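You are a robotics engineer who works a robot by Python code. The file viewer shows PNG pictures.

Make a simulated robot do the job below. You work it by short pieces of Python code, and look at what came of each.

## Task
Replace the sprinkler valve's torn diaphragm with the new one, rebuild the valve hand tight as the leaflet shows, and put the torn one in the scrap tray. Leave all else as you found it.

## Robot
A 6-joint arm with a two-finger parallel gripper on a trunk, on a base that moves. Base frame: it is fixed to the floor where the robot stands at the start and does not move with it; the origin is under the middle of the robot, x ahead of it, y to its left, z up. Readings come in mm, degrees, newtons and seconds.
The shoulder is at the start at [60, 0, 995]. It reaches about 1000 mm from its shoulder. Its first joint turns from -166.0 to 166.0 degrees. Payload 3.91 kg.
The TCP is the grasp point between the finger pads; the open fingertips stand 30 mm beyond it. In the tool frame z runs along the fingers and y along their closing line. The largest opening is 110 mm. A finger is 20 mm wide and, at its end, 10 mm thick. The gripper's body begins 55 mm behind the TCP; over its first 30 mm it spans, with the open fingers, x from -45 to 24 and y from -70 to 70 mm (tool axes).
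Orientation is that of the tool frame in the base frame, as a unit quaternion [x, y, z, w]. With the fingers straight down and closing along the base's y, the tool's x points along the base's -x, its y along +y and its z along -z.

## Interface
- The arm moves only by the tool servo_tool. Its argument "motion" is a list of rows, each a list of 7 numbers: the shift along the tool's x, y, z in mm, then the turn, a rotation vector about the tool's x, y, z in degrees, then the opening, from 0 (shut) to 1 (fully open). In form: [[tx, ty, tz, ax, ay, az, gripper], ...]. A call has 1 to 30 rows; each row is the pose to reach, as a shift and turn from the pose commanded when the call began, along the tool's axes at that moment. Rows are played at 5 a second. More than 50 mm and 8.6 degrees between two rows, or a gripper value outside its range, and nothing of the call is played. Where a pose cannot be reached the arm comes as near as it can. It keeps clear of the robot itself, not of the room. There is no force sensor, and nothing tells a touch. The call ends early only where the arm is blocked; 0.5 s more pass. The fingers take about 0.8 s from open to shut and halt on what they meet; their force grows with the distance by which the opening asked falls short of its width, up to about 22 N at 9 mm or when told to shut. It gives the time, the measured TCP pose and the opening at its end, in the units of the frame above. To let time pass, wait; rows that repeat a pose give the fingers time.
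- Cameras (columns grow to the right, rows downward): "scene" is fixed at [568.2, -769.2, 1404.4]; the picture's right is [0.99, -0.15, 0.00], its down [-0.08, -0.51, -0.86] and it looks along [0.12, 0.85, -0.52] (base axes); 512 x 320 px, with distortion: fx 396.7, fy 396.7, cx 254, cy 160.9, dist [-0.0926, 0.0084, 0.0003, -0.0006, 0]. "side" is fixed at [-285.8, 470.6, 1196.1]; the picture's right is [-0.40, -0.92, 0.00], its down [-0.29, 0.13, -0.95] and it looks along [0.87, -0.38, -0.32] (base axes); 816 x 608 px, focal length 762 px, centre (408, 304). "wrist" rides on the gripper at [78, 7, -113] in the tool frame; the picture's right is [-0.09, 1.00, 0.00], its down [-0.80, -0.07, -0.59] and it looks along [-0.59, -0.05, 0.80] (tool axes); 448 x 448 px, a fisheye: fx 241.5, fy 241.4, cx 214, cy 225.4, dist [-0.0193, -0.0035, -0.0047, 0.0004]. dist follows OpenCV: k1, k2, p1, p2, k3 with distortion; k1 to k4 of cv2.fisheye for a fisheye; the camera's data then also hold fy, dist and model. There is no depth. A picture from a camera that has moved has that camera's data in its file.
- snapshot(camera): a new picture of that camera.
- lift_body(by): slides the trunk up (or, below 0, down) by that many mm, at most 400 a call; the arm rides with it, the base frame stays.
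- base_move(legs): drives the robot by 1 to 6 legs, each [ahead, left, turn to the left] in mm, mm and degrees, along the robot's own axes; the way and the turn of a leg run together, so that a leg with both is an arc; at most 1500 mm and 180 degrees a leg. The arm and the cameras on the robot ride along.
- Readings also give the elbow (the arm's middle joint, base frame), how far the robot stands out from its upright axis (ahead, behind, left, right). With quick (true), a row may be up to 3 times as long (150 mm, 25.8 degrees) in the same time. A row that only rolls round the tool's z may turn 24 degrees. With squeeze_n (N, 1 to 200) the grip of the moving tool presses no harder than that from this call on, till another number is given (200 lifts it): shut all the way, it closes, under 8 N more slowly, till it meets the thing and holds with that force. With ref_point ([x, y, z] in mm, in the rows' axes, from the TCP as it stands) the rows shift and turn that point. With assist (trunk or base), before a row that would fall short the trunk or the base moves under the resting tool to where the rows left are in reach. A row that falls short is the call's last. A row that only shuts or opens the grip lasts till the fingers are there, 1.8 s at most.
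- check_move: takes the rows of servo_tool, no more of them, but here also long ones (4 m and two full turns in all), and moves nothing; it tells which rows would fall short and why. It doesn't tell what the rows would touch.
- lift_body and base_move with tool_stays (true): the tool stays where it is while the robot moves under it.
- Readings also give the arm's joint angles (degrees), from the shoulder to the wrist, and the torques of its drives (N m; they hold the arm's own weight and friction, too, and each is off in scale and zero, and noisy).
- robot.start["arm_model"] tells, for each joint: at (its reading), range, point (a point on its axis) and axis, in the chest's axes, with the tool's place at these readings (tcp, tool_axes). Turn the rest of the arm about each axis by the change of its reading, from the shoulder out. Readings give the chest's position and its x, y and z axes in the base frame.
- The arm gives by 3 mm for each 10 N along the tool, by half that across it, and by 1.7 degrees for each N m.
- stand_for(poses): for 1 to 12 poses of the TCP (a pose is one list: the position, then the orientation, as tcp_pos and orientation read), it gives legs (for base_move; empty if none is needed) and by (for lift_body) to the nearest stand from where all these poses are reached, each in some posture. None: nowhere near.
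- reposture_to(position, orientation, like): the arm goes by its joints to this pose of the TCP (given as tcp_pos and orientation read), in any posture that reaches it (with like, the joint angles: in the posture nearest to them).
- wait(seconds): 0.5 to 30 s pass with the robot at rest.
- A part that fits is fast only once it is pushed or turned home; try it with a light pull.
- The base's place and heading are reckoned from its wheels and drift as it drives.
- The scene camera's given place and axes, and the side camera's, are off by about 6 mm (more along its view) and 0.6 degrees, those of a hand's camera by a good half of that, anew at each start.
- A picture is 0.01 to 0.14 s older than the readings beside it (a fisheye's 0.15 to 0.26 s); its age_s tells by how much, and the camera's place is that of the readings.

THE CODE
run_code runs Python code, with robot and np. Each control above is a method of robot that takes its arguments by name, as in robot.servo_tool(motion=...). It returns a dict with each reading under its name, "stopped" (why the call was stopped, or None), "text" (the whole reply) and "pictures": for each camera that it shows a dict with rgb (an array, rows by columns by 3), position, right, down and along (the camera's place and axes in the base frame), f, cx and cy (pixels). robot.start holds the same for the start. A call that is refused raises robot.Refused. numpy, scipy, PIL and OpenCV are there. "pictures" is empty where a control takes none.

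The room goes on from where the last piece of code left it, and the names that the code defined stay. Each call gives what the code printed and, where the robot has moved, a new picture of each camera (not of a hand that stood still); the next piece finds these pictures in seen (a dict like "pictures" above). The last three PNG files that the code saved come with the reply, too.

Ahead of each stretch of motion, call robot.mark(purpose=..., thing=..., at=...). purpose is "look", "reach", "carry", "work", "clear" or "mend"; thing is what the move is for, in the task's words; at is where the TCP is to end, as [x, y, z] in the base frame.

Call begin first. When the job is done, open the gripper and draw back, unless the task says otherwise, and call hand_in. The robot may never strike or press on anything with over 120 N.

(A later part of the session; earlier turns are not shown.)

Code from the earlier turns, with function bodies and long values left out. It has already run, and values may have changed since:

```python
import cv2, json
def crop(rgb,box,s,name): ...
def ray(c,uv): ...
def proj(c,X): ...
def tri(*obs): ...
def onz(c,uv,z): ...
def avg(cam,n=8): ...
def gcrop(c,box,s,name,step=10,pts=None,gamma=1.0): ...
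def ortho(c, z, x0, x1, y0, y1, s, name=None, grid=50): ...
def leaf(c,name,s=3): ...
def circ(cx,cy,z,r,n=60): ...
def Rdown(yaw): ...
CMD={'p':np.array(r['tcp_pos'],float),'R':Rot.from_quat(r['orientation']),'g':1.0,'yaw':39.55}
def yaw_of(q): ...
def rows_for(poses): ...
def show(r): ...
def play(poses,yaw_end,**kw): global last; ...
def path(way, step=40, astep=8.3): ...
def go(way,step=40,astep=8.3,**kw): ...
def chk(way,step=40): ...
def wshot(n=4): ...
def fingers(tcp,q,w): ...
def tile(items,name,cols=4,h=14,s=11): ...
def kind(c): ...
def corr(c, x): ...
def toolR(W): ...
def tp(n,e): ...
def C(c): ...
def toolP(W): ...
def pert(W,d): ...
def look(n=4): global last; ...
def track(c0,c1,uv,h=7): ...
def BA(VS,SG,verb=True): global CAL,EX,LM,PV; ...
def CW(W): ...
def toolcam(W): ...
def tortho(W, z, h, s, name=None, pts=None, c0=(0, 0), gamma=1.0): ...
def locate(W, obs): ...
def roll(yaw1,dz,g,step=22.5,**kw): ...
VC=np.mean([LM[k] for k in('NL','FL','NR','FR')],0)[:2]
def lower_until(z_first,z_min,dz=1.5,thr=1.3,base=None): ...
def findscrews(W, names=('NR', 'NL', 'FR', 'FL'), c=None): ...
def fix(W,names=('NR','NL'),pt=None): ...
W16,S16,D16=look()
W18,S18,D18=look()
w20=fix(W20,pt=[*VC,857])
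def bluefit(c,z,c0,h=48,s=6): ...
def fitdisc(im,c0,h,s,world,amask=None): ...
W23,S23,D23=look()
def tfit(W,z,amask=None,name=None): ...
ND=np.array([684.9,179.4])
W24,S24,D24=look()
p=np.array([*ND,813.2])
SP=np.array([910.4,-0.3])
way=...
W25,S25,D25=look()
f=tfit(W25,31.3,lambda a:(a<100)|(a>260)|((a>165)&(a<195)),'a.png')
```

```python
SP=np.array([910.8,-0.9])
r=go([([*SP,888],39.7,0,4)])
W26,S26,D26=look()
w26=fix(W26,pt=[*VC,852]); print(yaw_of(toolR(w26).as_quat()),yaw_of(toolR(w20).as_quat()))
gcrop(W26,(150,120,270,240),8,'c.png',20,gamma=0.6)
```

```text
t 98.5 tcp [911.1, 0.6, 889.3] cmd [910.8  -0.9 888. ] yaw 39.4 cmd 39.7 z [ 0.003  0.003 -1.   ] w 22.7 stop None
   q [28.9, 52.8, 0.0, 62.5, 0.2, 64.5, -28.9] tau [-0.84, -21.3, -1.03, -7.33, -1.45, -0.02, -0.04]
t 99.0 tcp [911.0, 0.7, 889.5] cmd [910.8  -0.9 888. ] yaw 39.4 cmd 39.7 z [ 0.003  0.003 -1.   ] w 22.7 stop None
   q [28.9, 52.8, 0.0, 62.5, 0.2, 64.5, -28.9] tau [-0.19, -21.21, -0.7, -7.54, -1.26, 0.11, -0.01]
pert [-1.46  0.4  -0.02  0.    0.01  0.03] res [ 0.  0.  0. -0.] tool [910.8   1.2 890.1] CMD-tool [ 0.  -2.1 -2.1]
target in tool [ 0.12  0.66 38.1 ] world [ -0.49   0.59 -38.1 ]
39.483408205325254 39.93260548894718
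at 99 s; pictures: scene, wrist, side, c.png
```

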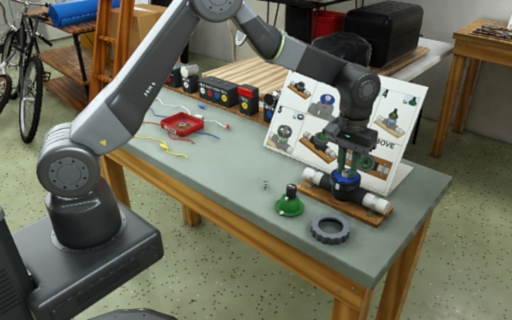

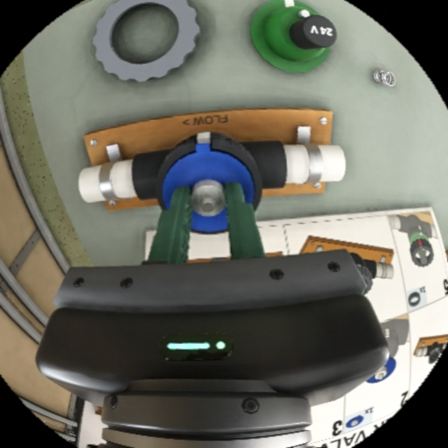

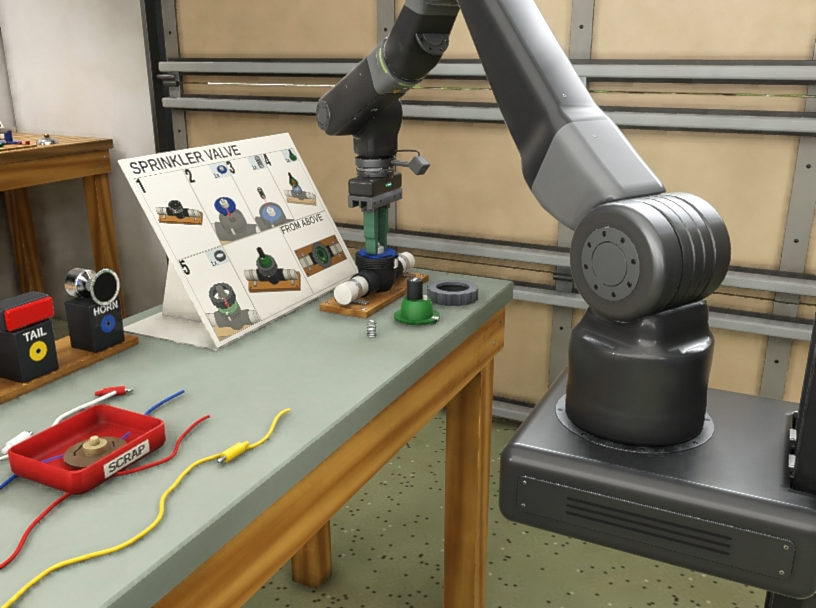

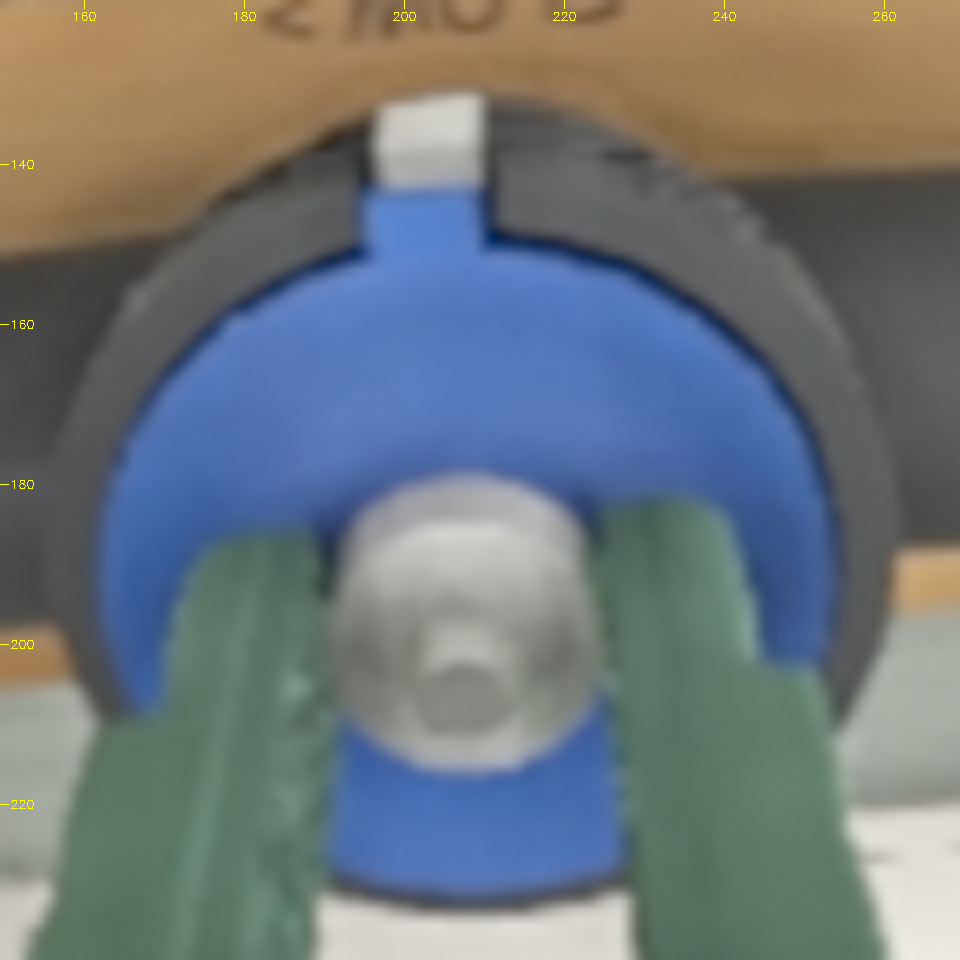

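```python
SP=np.array([910.3,-0.6])
r=go([([*SP,882],39.7,0,2)])
W27,S27,D27=look()
w27=fix(W27,pt=[*VC,852])
gcrop(W27,(150,120,270,240),8,'c.png',20,gamma=0.6)
gcrop(D27,(345,210,410,280),12,'b.png',gamma=0.7)
```

```text
t 100.1 tcp [910.9, -0.1, 885.0] cmd [910.3  -0.6 882. ] yaw 39.5 cmd 39.7 z [ 0.002  0.005 -1.   ] w 22.7 stop None
   q [28.9, 53.1, 0.0, 62.8, 0.2, 63.9, -29.0] tau [1.04, -20.11, -0.74, -7.4, -1.36, 0.03, -0.06]
t 100.6 tcp [911.0, -0.1, 885.0] cmd [910.3  -0.6 882. ] yaw 39.4 cmd 39.7 z [ 0.003  0.003 -1.   ] w 22.7 stop None
   q [28.9, 53.2, 0.0, 62.7, 0.2, 63.9, -29.0] tau [0.88, -20.21, -1.05, -7.59, -1.4, -0.1, -0.04]
pert [ 0.61 -0.27  0.5  -0.01 -0.    0.12] res [-0.1  0.1  0.1 -0. ] tool [910.8   0.9 884.3] CMD-tool [-0.5 -1.5 -2.3]
target in tool [-0.12  0.99 32.32] world [ -0.56   0.95 -32.32]
at 101 s; pictures: scene, wrist, side, c.png, b.png
```

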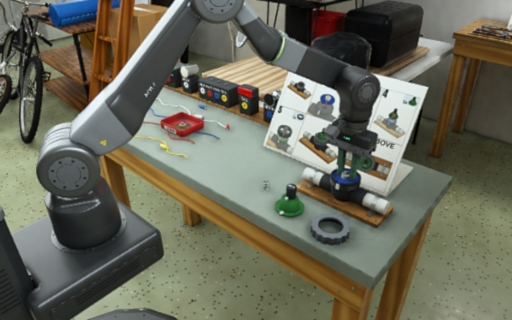

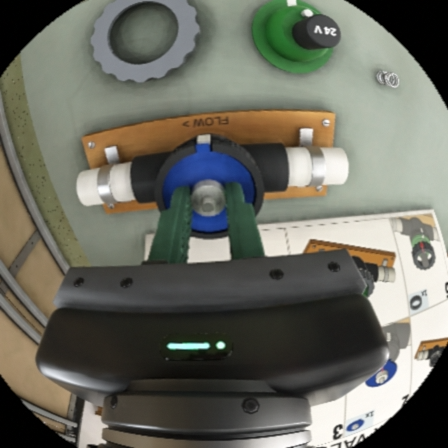

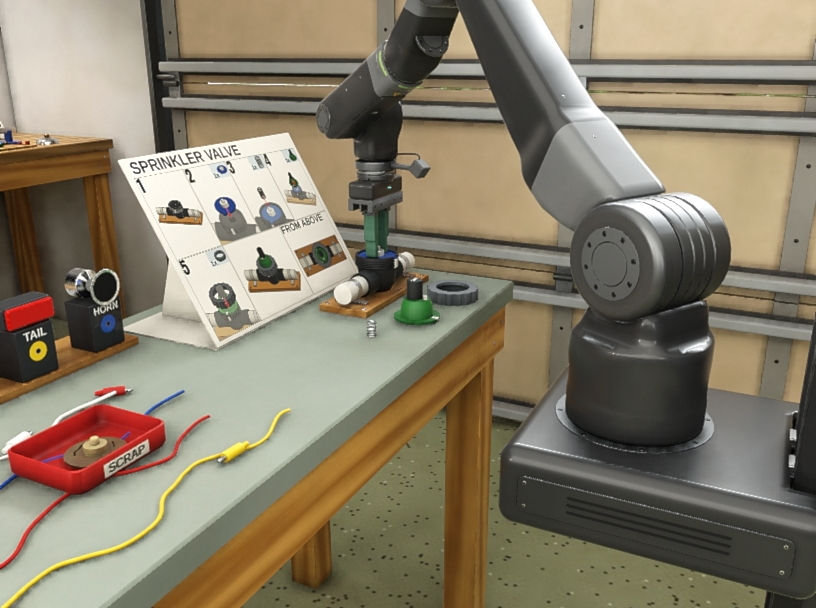

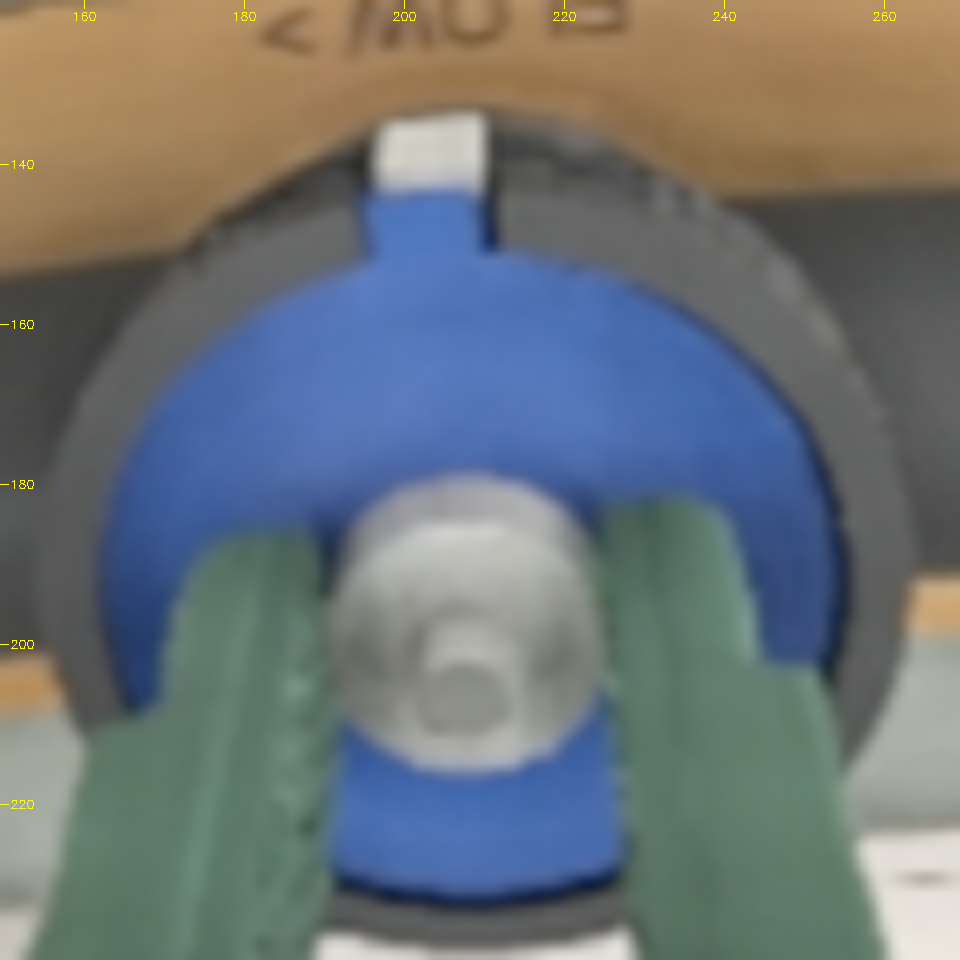

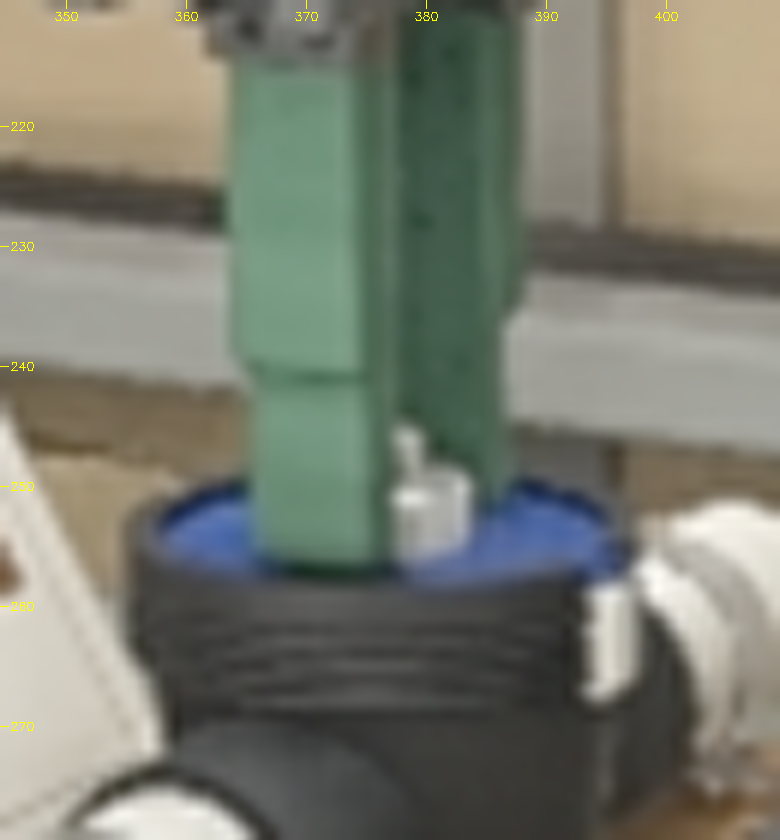

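```python
SP=np.array([909.9,0.0])
r=go([([*SP,879.5],39.7,0,1.3)])
W28,S28,D28=look()
w28=fix(W28,pt=[*VC,852])
gcrop(W28,(150,120,270,240),8,'c.png',20,gamma=0.6)
```

```text
t 101.3 tcp [910.8, 0.1, 884.8] cmd [909.9   0.  879.5] yaw 39.4 cmd 39.7 z [ 0.004 -0.001 -1.   ] w 22.7 stop None
   q [28.8, 53.1, 0.0, 62.9, -0.1, 63.6, -28.7] tau [-2.43, -17.13, -0.85, -5.65, -0.19, 0.0, -0.01]
t 101.8 tcp [910.8, 0.1, 884.8] cmd [909.9   0.  879.5] yaw 39.4 cmd 39.7 z [ 0.004 -0.001 -1.   ] w 22.7 stop None
   q [28.8, 53.2, 0.0, 62.9, -0.1, 63.7, -28.7] tau [-1.98, -17.68, -0.79, -5.41, -0.01, 0.01, -0.07]
pert [-0.11 -0.46 -0.19 -0.01 -0.01  0.11] res [ 0.   0.  -0.  -0.1] tool [910.3   0.9 884.5] CMD-tool [-0.4 -0.9 -5. ]
target in tool [-0.4   0.8  32.47] world [ -0.05   0.93 -32.47]
at 102 s; pictures: scene, wrist, side, c.png
```

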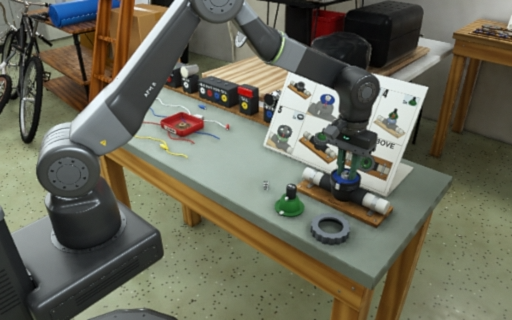

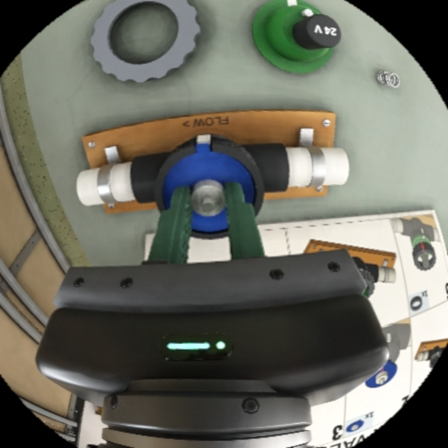

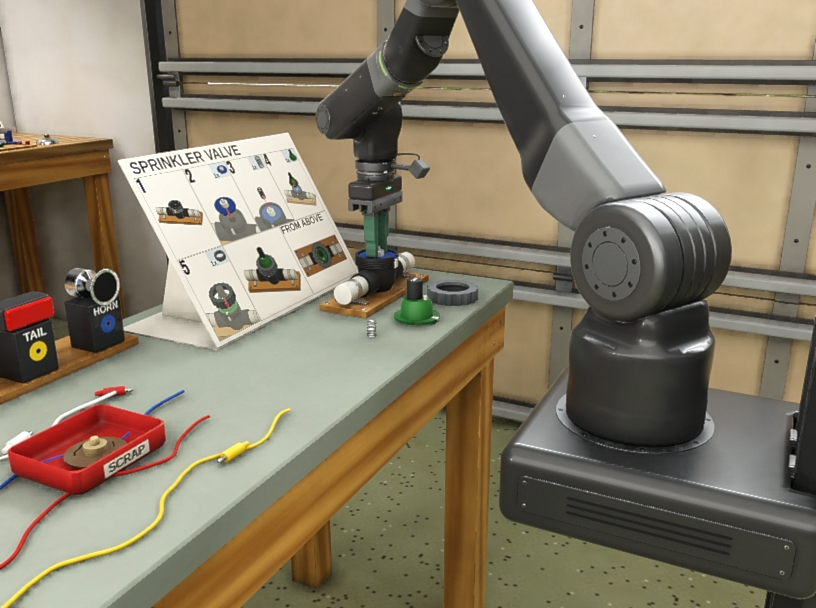

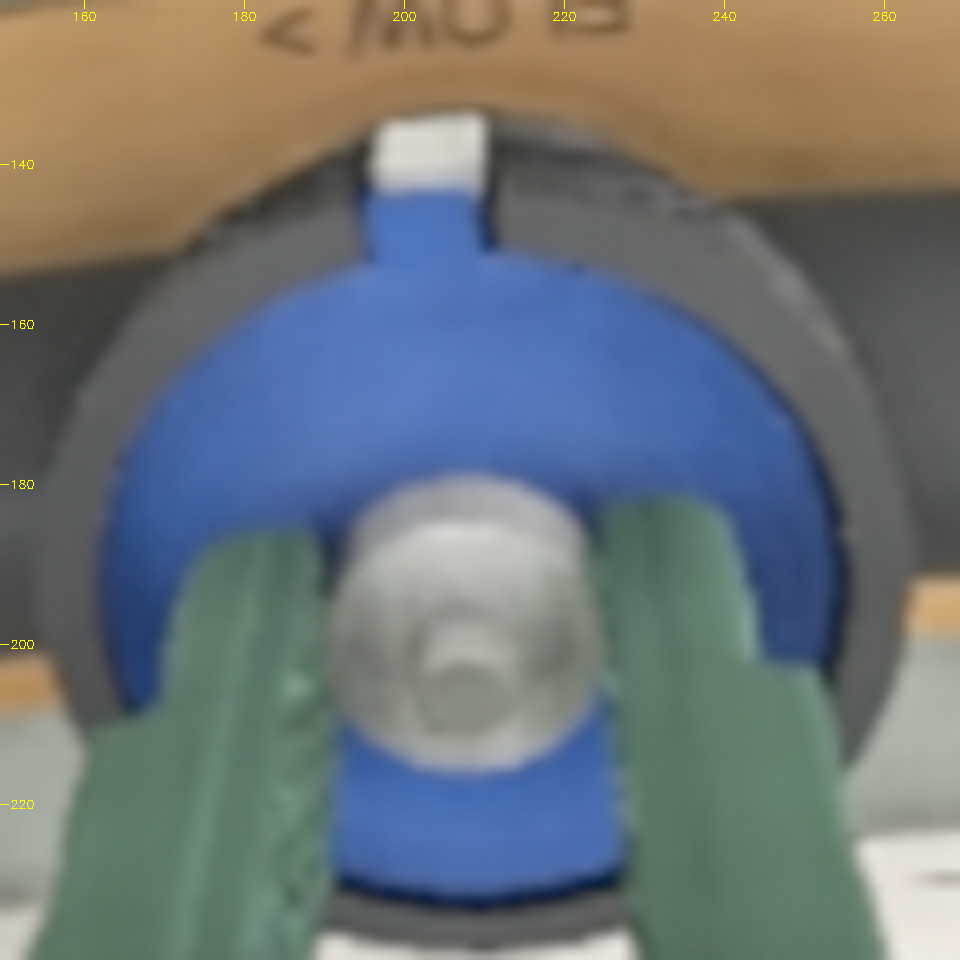

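```python
robot.mark(purpose="clear",thing="new diaphragm",at=[*SP,912])
p=np.array([*SP,882.3])
play([(p,Rdown(39.7),0.0),(p,Rdown(39.7),0.29),(p+[0,0,12],Rdown(39.7),0.29),(p+[0,0,30],Rdown(39.7),0.29)],39.7)
print(tri((C(S18),(266.2,182)),(C(D18),(371.2,321))),onz(C(D18),(371,335.3),780))
SPT=np.array([723.8,82.8])
robot.mark(purpose="reach",thing="spring",at=[*SPT,812])
r=go([([872,17,918],39.7,0.29,45),([828,36,915],39.7,0.29,49),([785,55,902],39.7,0.29,50),([748,72,880],39.7,0.29,48),([728,81,858],39.7,0.29),([*SPT,842],39.7,0.29)])
W29,S29,D29=look()
a=np.hstack([D18['rgb'][235:275,345:410],D29['rgb'][235:275,345:410]])
gcrop(a,(0,0,130,40),10,'b.png',gamma=0.7)
print(toolP(W29))
zt=toolP(W29)[2]
gcrop(W29,(170,140,250,220),11,'a.png',20,pts=proj(toolcam(W29),np.vstack([circ(0,0,zt-780,7.3,30),circ(0,0,zt-803,7.3,30)])))
```

```text
t 103.5 tcp [911.6, 3.2, 913.4] cmd [909.9   0.  912.3] yaw 39.4 cmd 39.7 z [ 0.002  0.001 -1.   ] w 31.5 stop None
   q [28.6, 50.9, 0.0, 61.8, 0.0, 67.0, -28.5] tau [-0.28, -20.64, -0.65, -7.88, -1.32, 0.15, -0.09]
(array([727. ,  83.5, 800.8]), [0.9, 0.9]) [723.91867767  85.95639359 780.        ]
t 105.7 tcp [724.5, 83.9, 842.4] cmd [723.8  82.8 842. ] yaw 39.4 cmd 39.7 z [ 0.002  0.001 -1.   ] w 31.5 stop None
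   q [14.1, 41.3, 0.0, 97.3, -0.1, 41.2, -14.0] tau [0.24, -15.49, -0.82, -5.46, -0.87, 0.03, -0.07]
t 106.2 tcp [724.5, 84.0, 842.5] cmd [723.8  82.8 842. ] yaw 39.4 cmd 39.7 z [ 0.002  0.001 -1.   ] w 31.5 stop None
   q [14.1, 41.3, 0.0, 97.3, -0.1, 41.2, -14.0] tau [-0.07, -15.62, -0.64, -4.57, -1.0, 0.1, -0.04]
[723.61513572  85.10235967 842.71177576]
at 106 s; pictures: scene, wrist, side, b.png, a.png
```

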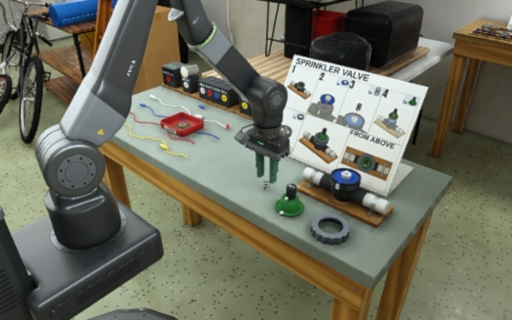

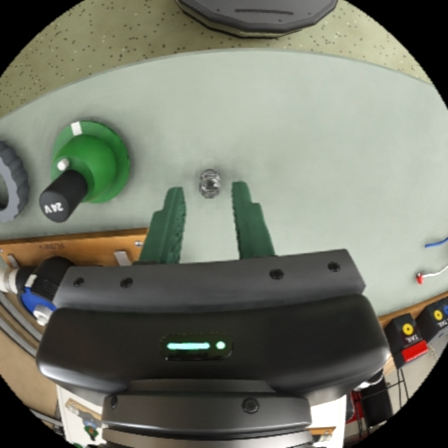

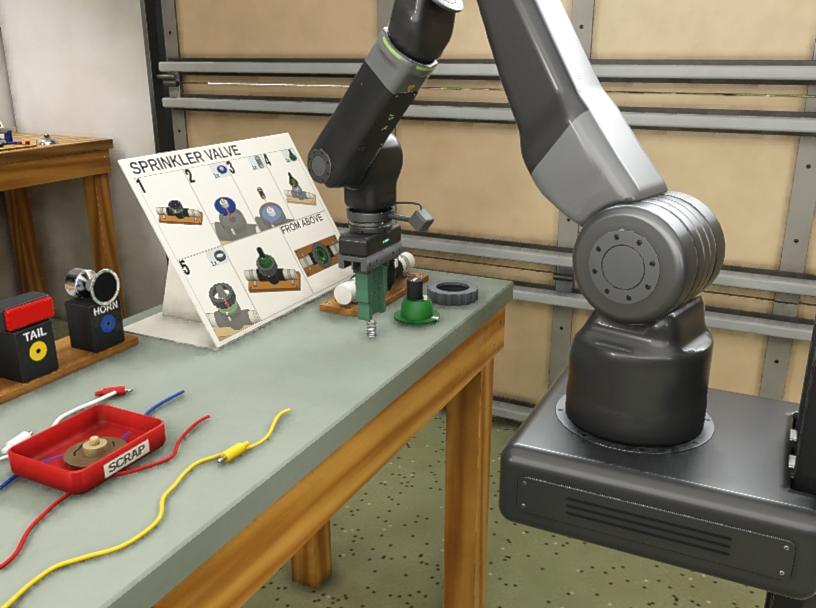

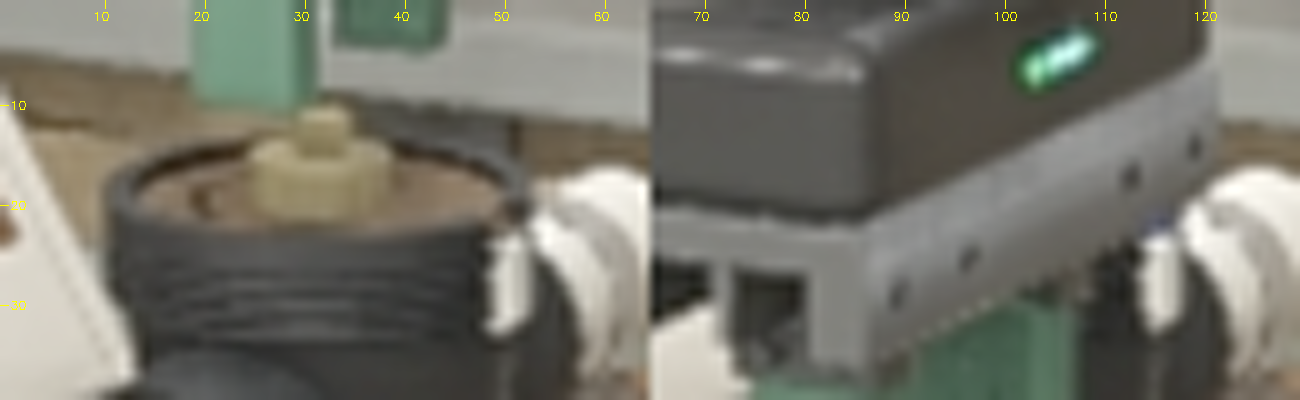

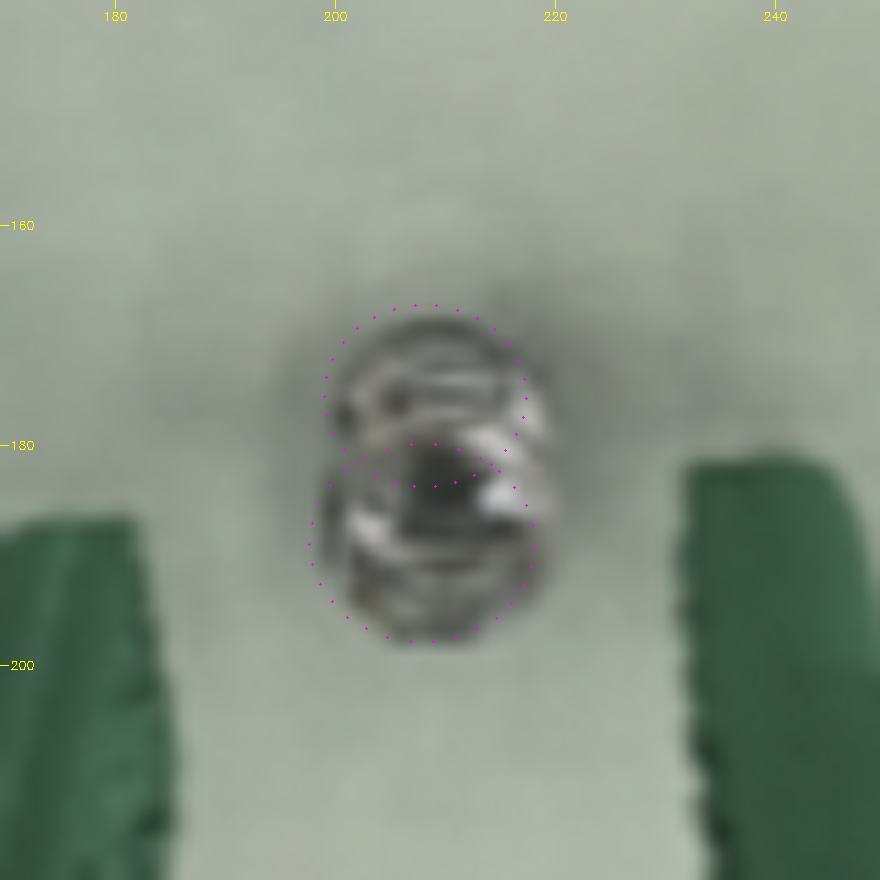

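```python
SPT=np.array([723.7,83.7])
r=go([([*SPT,824],39.7,0.25,9),([*SPT,813],39.7,0.21,5.5)])
W30,S30,D30=look()
zt=toolP(W30)[2];print(toolP(W30))
gcrop(W30,(170,160,250,240),11,'a.png',20,pts=proj(toolcam(W30),np.vstack([circ(0,0,zt-780,7.3,30),circ(0,0,zt-803,7.3,30)])))
a=np.hstack([S18['rgb'][160:200,322:368],S30['rgb'][160:200,322:368]])
gcrop(a,(0,0,92,40),13,'b.png',gamma=0.7)
```

```text
t 107.7 tcp [723.5, 84.3, 814.5] cmd [723.7  83.7 813. ] yaw 39.4 cmd 39.7 z [ 0.  0. -1.] w 22.7 stop None
   q [14.1, 44.8, 0.0, 97.7, -0.1, 37.6, -14.0] tau [-0.6, -16.37, -0.75, -4.48, -0.83, -0.05, -0.06]
t 108.2 tcp [723.6, 84.6, 814.5] cmd [723.7  83.7 813. ] yaw 39.4 cmd 39.7 z [ 0.  0. -1.] w 22.7 stop None
   q [14.0, 44.8, 0.0, 97.6, -0.1, 37.6, -13.9] tau [-0.26, -16.0, -1.07, -4.25, -0.89, 0.05, -0.05]
[724.27282002  86.09795671 814.26431725]
at 108 s; pictures: scene, wrist, side, a.png, b.png
```

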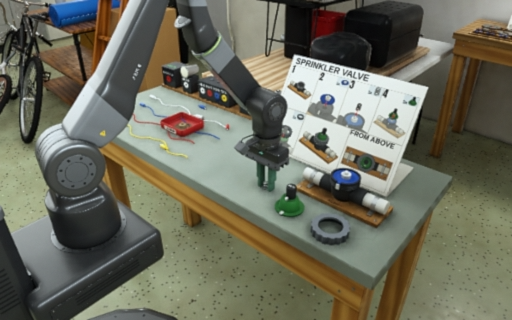

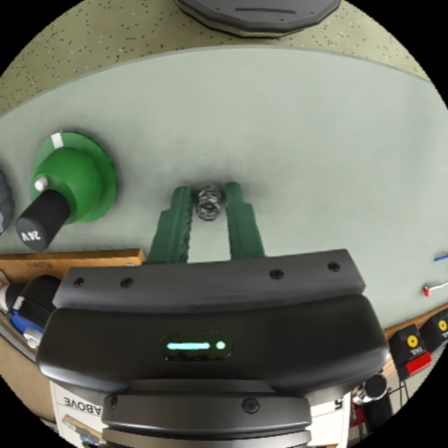

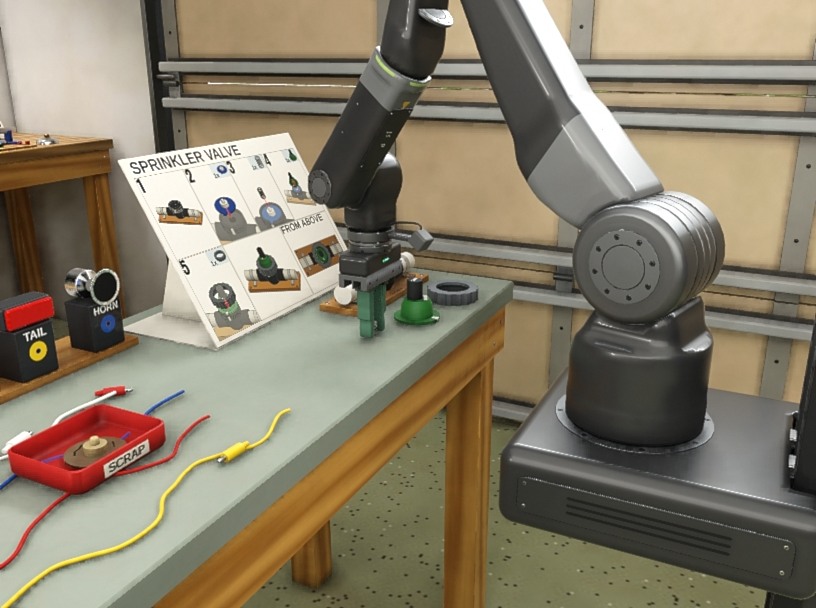

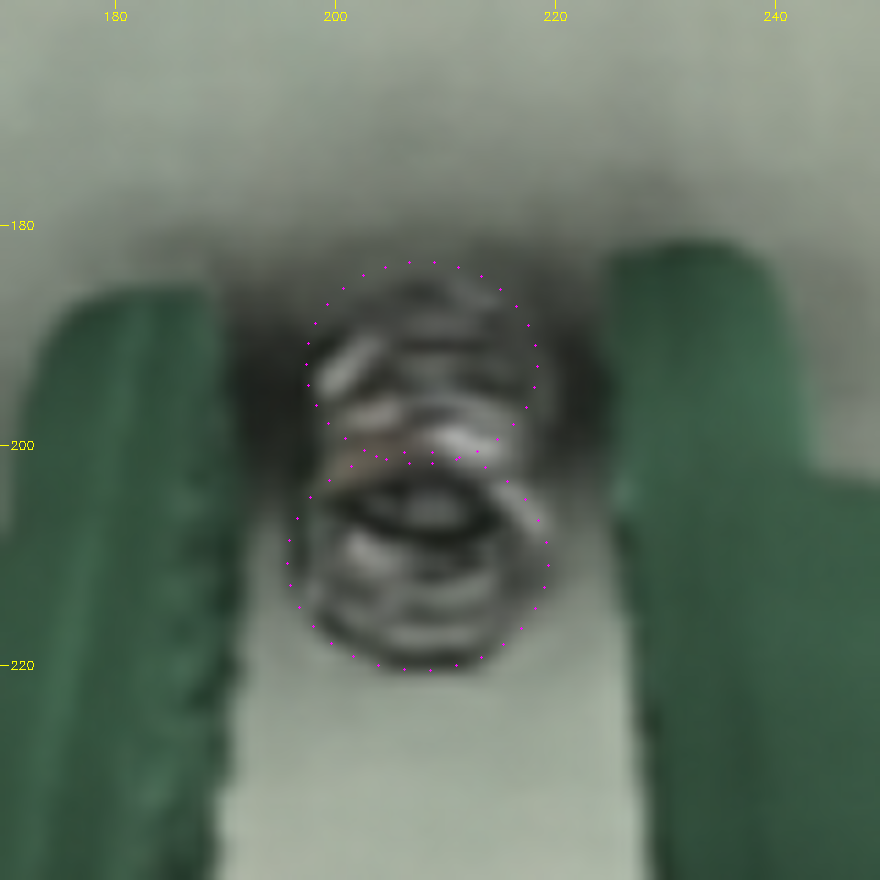

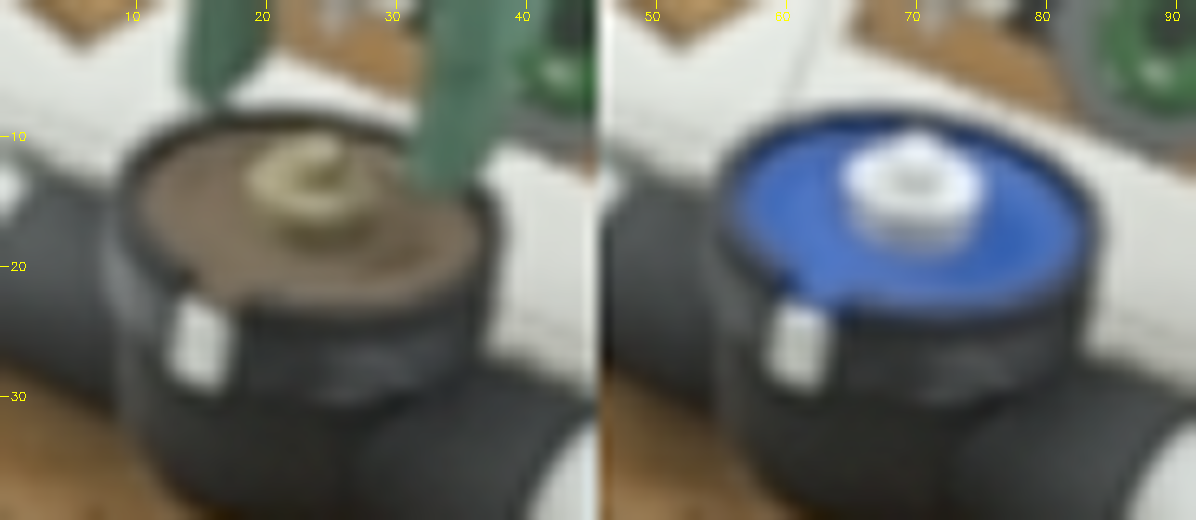

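```python
r=play([(CMD['p'],Rdown(39.7),0.0)],39.7,squeeze_n=8)
SP=np.array([910.3,-0.4])
robot.mark(purpose="carry",thing="spring",at=[*SP,894])
way=[([*SPT,828],39.7,0,15),([730,81,860],39.7,0),([752,71,893],39.7,0,45),([790,54,915],39.7,0,48),([833,35,925],39.7,0,49),([875,16,925],39.7,0,48),([900,4.5,921],39.7,0),([908,0.6,917],39.7,0),([*SP,912],39.7,0)]
r=go(way)
W31,S31,D31=look()
w31=fix(W31,pt=[*VC,865])
gcrop(W31,(150,115,270,235),9,'a.png',20,gamma=0.8,pts=proj(toolcam(W31),np.vstack([circ(0,0,11.4,7.3,30),circ(0,0,34.4,7.3,30),circ(0,0,toolP(w31)[2]-861.3,12,40)])))
a=np.hstack([D16['rgb'][220:275,345:410],D31['rgb'][220:275,345:410]])
gcrop(a,(0,0,130,55),10,'b.png',gamma=0.7)
```

```text
t 109.7 tcp [724.0, 84.4, 814.4] cmd [723.7  83.7 813. ] yaw 39.4 cmd 39.7 z [-0.001 -0.003 -1.   ] w 15.3 stop None
   q [14.0, 44.8, 0.0, 97.6, -0.3, 37.7, -13.8] tau [-0.76, -15.93, -0.81, -4.15, -0.76, -0.04, -0.02]
t 112.6 tcp [911.0, -0.7, 917.4] cmd [910.3  -0.4 912. ] yaw 39.4 cmd 39.7 z [-0.001 -0.003 -1.   ] w 15.3 stop None
   q [28.9, 50.9, 0.0, 61.4, -0.2, 67.8, -28.8] tau [-0.43, -20.82, -0.61, -7.91, -1.36, 0.13, -0.06]
t 113.1 tcp [911.0, -0.7, 917.3] cmd [910.3  -0.4 912. ] yaw 39.4 cmd 39.7 z [-0.001 -0.003 -1.   ] w 15.3 stop None
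   q [28.9, 50.9, 0.0, 61.4, -0.2, 67.8, -28.8] tau [0.07, -21.13, -0.53, -7.89, -1.33, 0.06, -0.08]
pert [-0.4  -0.17 -0.19 -0.   -0.    0.05] res [ 0.  0. -0. -0.] tool [910.9  -0.2 916.2] CMD-tool [-0.6 -0.2 -4.2]
target in tool [-1.12  1.98 51.21] world [ -0.58   2.05 -51.21]
at 113 s; pictures: scene, wrist, side, a.png, b.png
```

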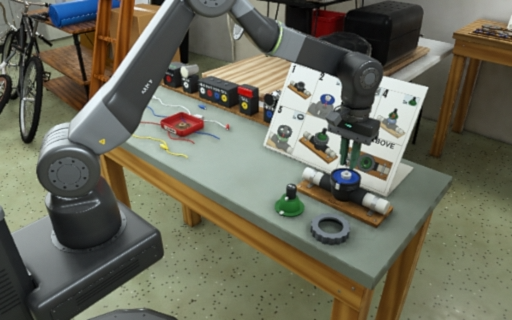

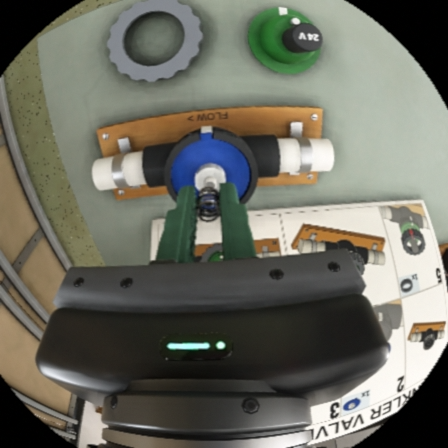

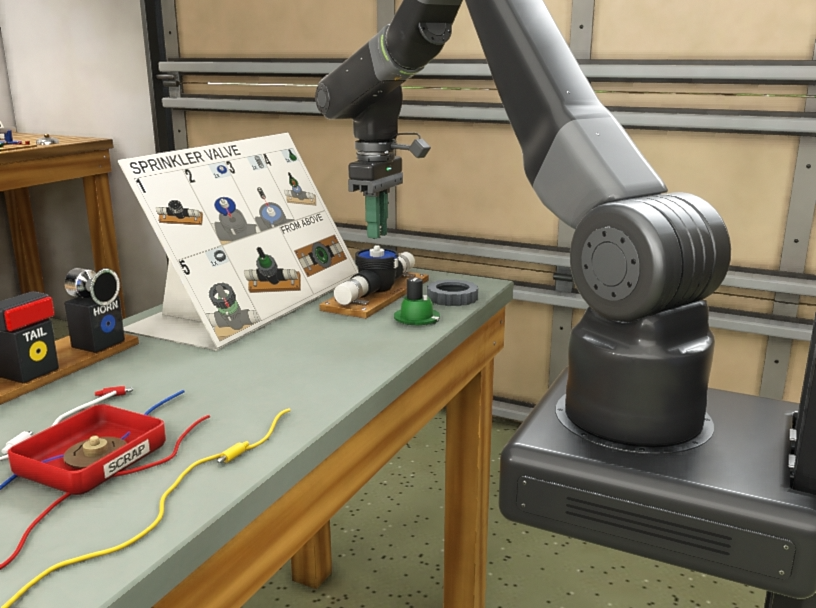

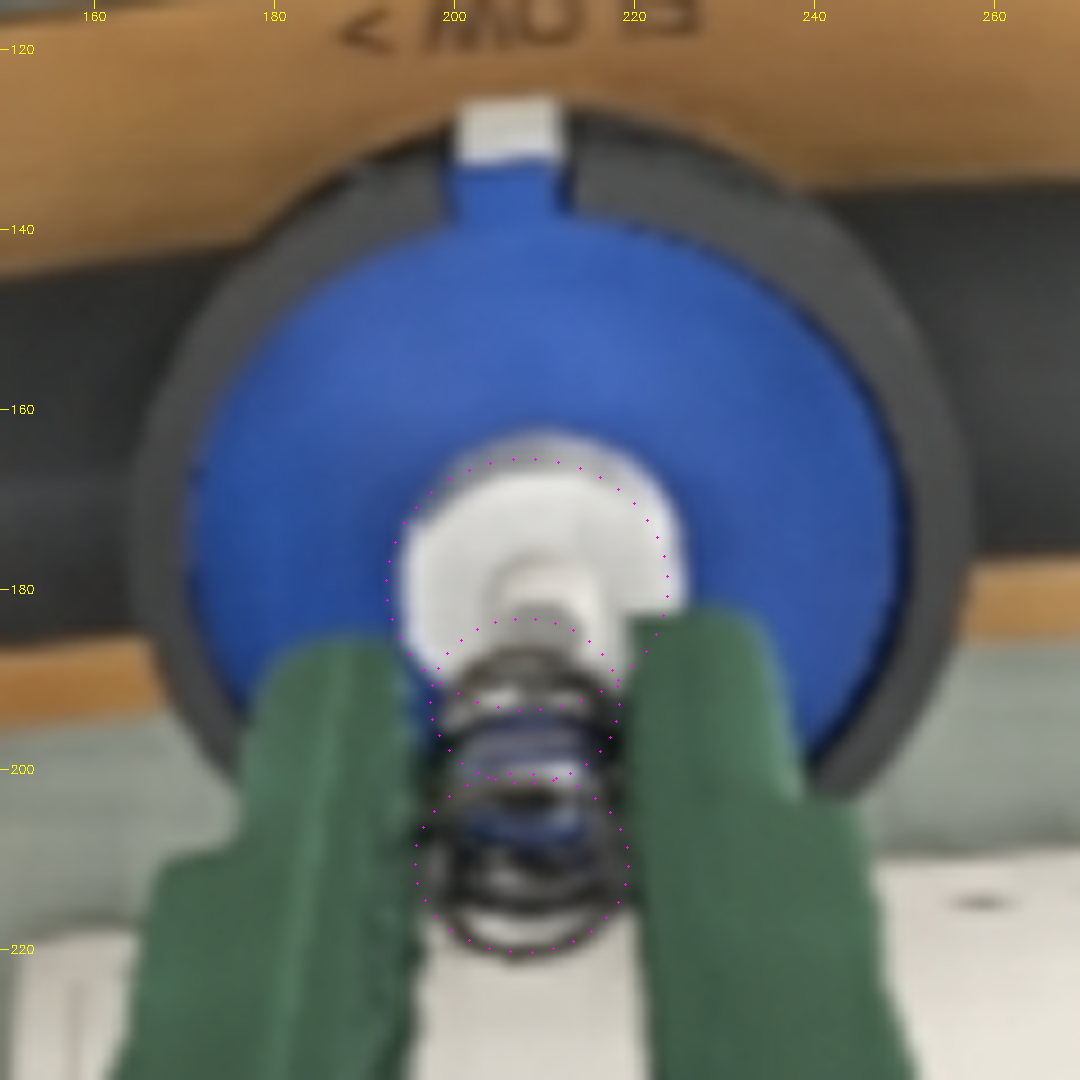

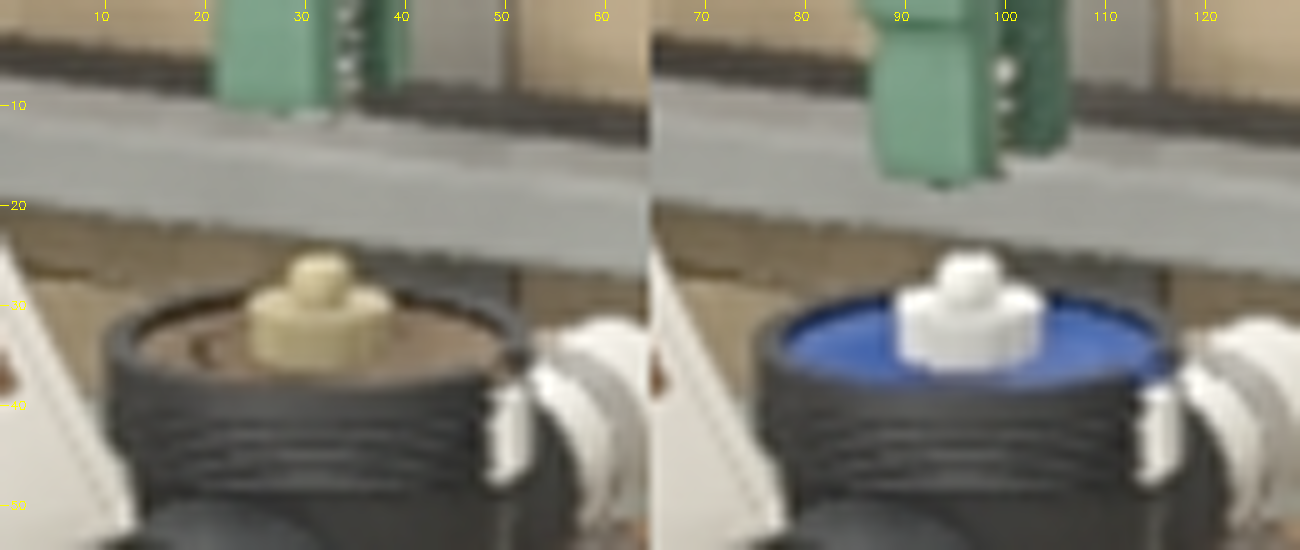

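```python
SP=np.array([909.9,-0.2])
r=go([([*SP,904.5],39.7,0,4)])
W32,S32,D32=look()
w32=fix(W32,pt=[*VC,865])
gcrop(W32,(170,150,250,230),11,'a.png',20,gamma=0.8,pts=proj(toolcam(W32),np.vstack([circ(-1.2,0,11.4,7.3,30),circ(-1.2,0,toolP(w32)[2]-861.3,12,40)])))
```

```text
t 113.8 tcp [910.2, -1.3, 905.5] cmd [909.9  -0.2 904.5] yaw 39.4 cmd 39.7 z [-0.002 -0.001 -1.   ] w 15.3 stop None
   q [28.9, 51.5, 0.0, 61.9, -0.2, 66.7, -28.8] tau [0.31, -21.27, -0.76, -8.11, -1.3, -0.03, -0.1]
t 114.3 tcp [910.2, -1.3, 905.9] cmd [909.9  -0.2 904.5] yaw 39.4 cmd 39.7 z [-0.001 -0.003 -1.   ] w 15.3 stop None
   q [28.9, 51.5, 0.0, 61.9, -0.2, 66.7, -28.8] tau [-0.17, -21.28, -0.51, -7.52, -1.3, 0.11, -0.08]
pert [-0.44  0.83  0.67 -0.    0.01  0.02] res [-0.1  0.   0.1 -0. ] tool [909.8  -0.2 907.1] CMD-tool [ 0.1 -0.  -2.6]
target in tool [-1.73  1.32 42.14] world [  0.44   1.96 -42.15]
at 114 s; pictures: scene, wrist, side, a.png
```

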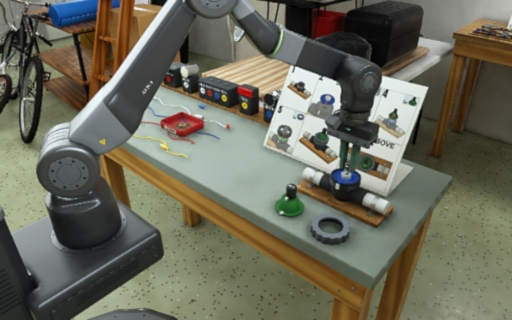

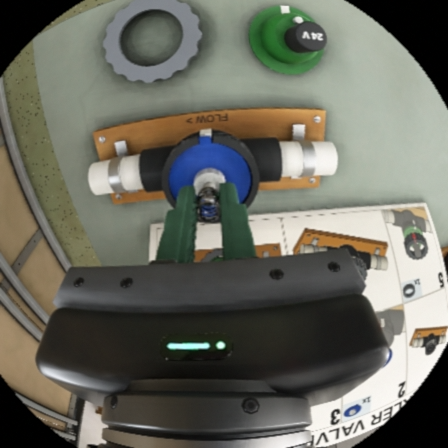

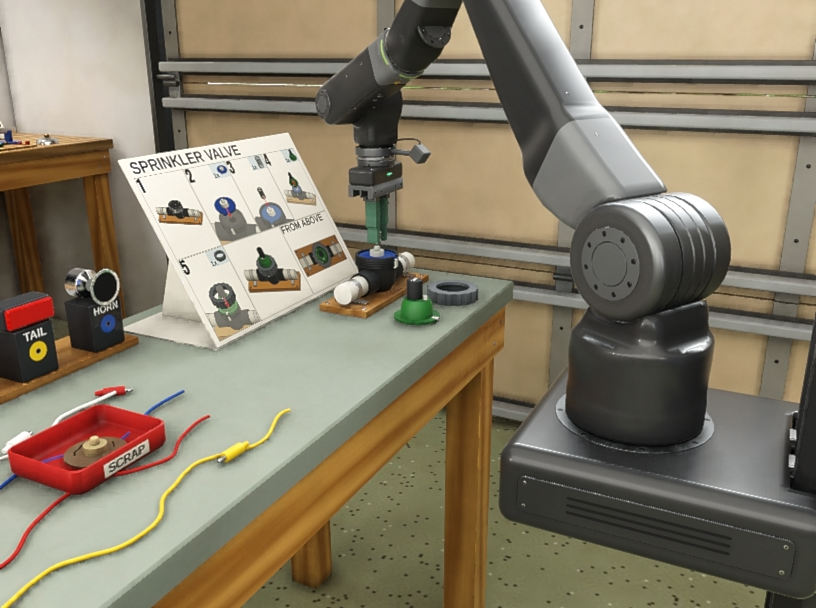

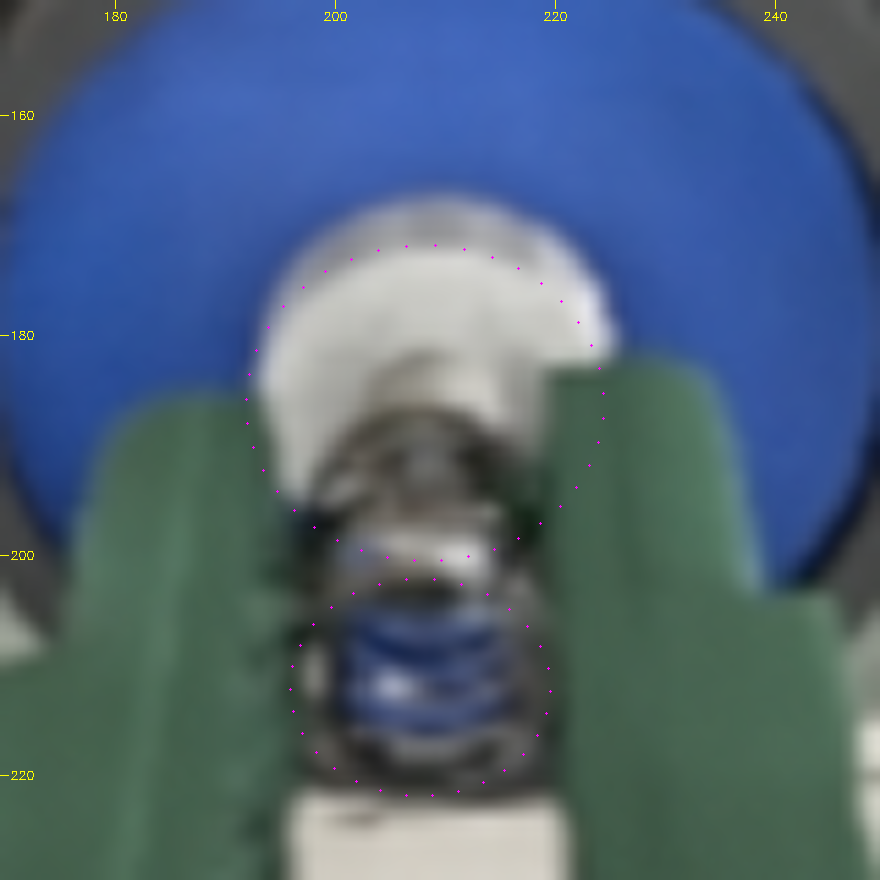

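```python
SP=np.array([909.7,0.4])
r=go([([*SP,898.5],39.7,0,2)])
if r['joint torques'][1]<-20.0:
    r=go([([*SP,893.5],39.7,0,2.5)])
W33,S33,D33=look()
w33=fix(W33,pt=[*VC,865])
gcrop(W33,(170,150,250,230),11,'a.png',20,gamma=0.8,pts=proj(toolcam(W33),np.vstack([circ(-1.2,0,11.4,7.3,30),circ(-1.2,0,toolP(w33)[2]-861.3,12,40)])))
gcrop(D33,(345,210,410,280),12,'b.png',gamma=0.7)
```

```text
t 115.4 tcp [909.9, 0.9, 901.5] cmd [909.7   0.4 898.5] yaw 39.4 cmd 39.7 z [-0.005 -0.004 -1.   ] w 15.3 stop None
   q [28.8, 51.9, 0.0, 62.2, -0.2, 66.0, -28.7] tau [0.35, -21.14, -0.7, -8.11, -1.23, 0.0, -0.02]
t 116.1 tcp [909.9, -0.9, 894.8] cmd [909.7   0.4 893.5] yaw 39.4 cmd 39.7 z [-0.005 -0.004 -1.   ] w 15.3 stop None
   q [28.8, 52.4, 0.0, 62.3, -0.2, 65.4, -28.7] tau [0.36, -20.66, -0.79, -7.27, -1.17, -0.04, -0.04]
t 116.6 tcp [910.0, -0.9, 894.8] cmd [909.7   0.4 893.5] yaw 39.4 cmd 39.7 z [-0.004 -0.001 -1.   ] w 15.3 stop None
   q [28.8, 52.4, 0.0, 62.3, -0.2, 65.4, -28.7] tau [-0.67, -20.28, -0.81, -7.5, -1.15, -0.04, -0.07]
pert [-0.64  0.15  0.52 -0.01  0.01  0.07] res [-0.1  0.1  0.1 -0. ] tool [910.1   0.7 895.6] CMD-tool [-0.4 -0.3 -2.1]
target in tool [-1.    0.78 30.55] world [  0.16   1.15 -30.55]
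at 117 s; pictures: scene, wrist, side, a.png, b.png
```

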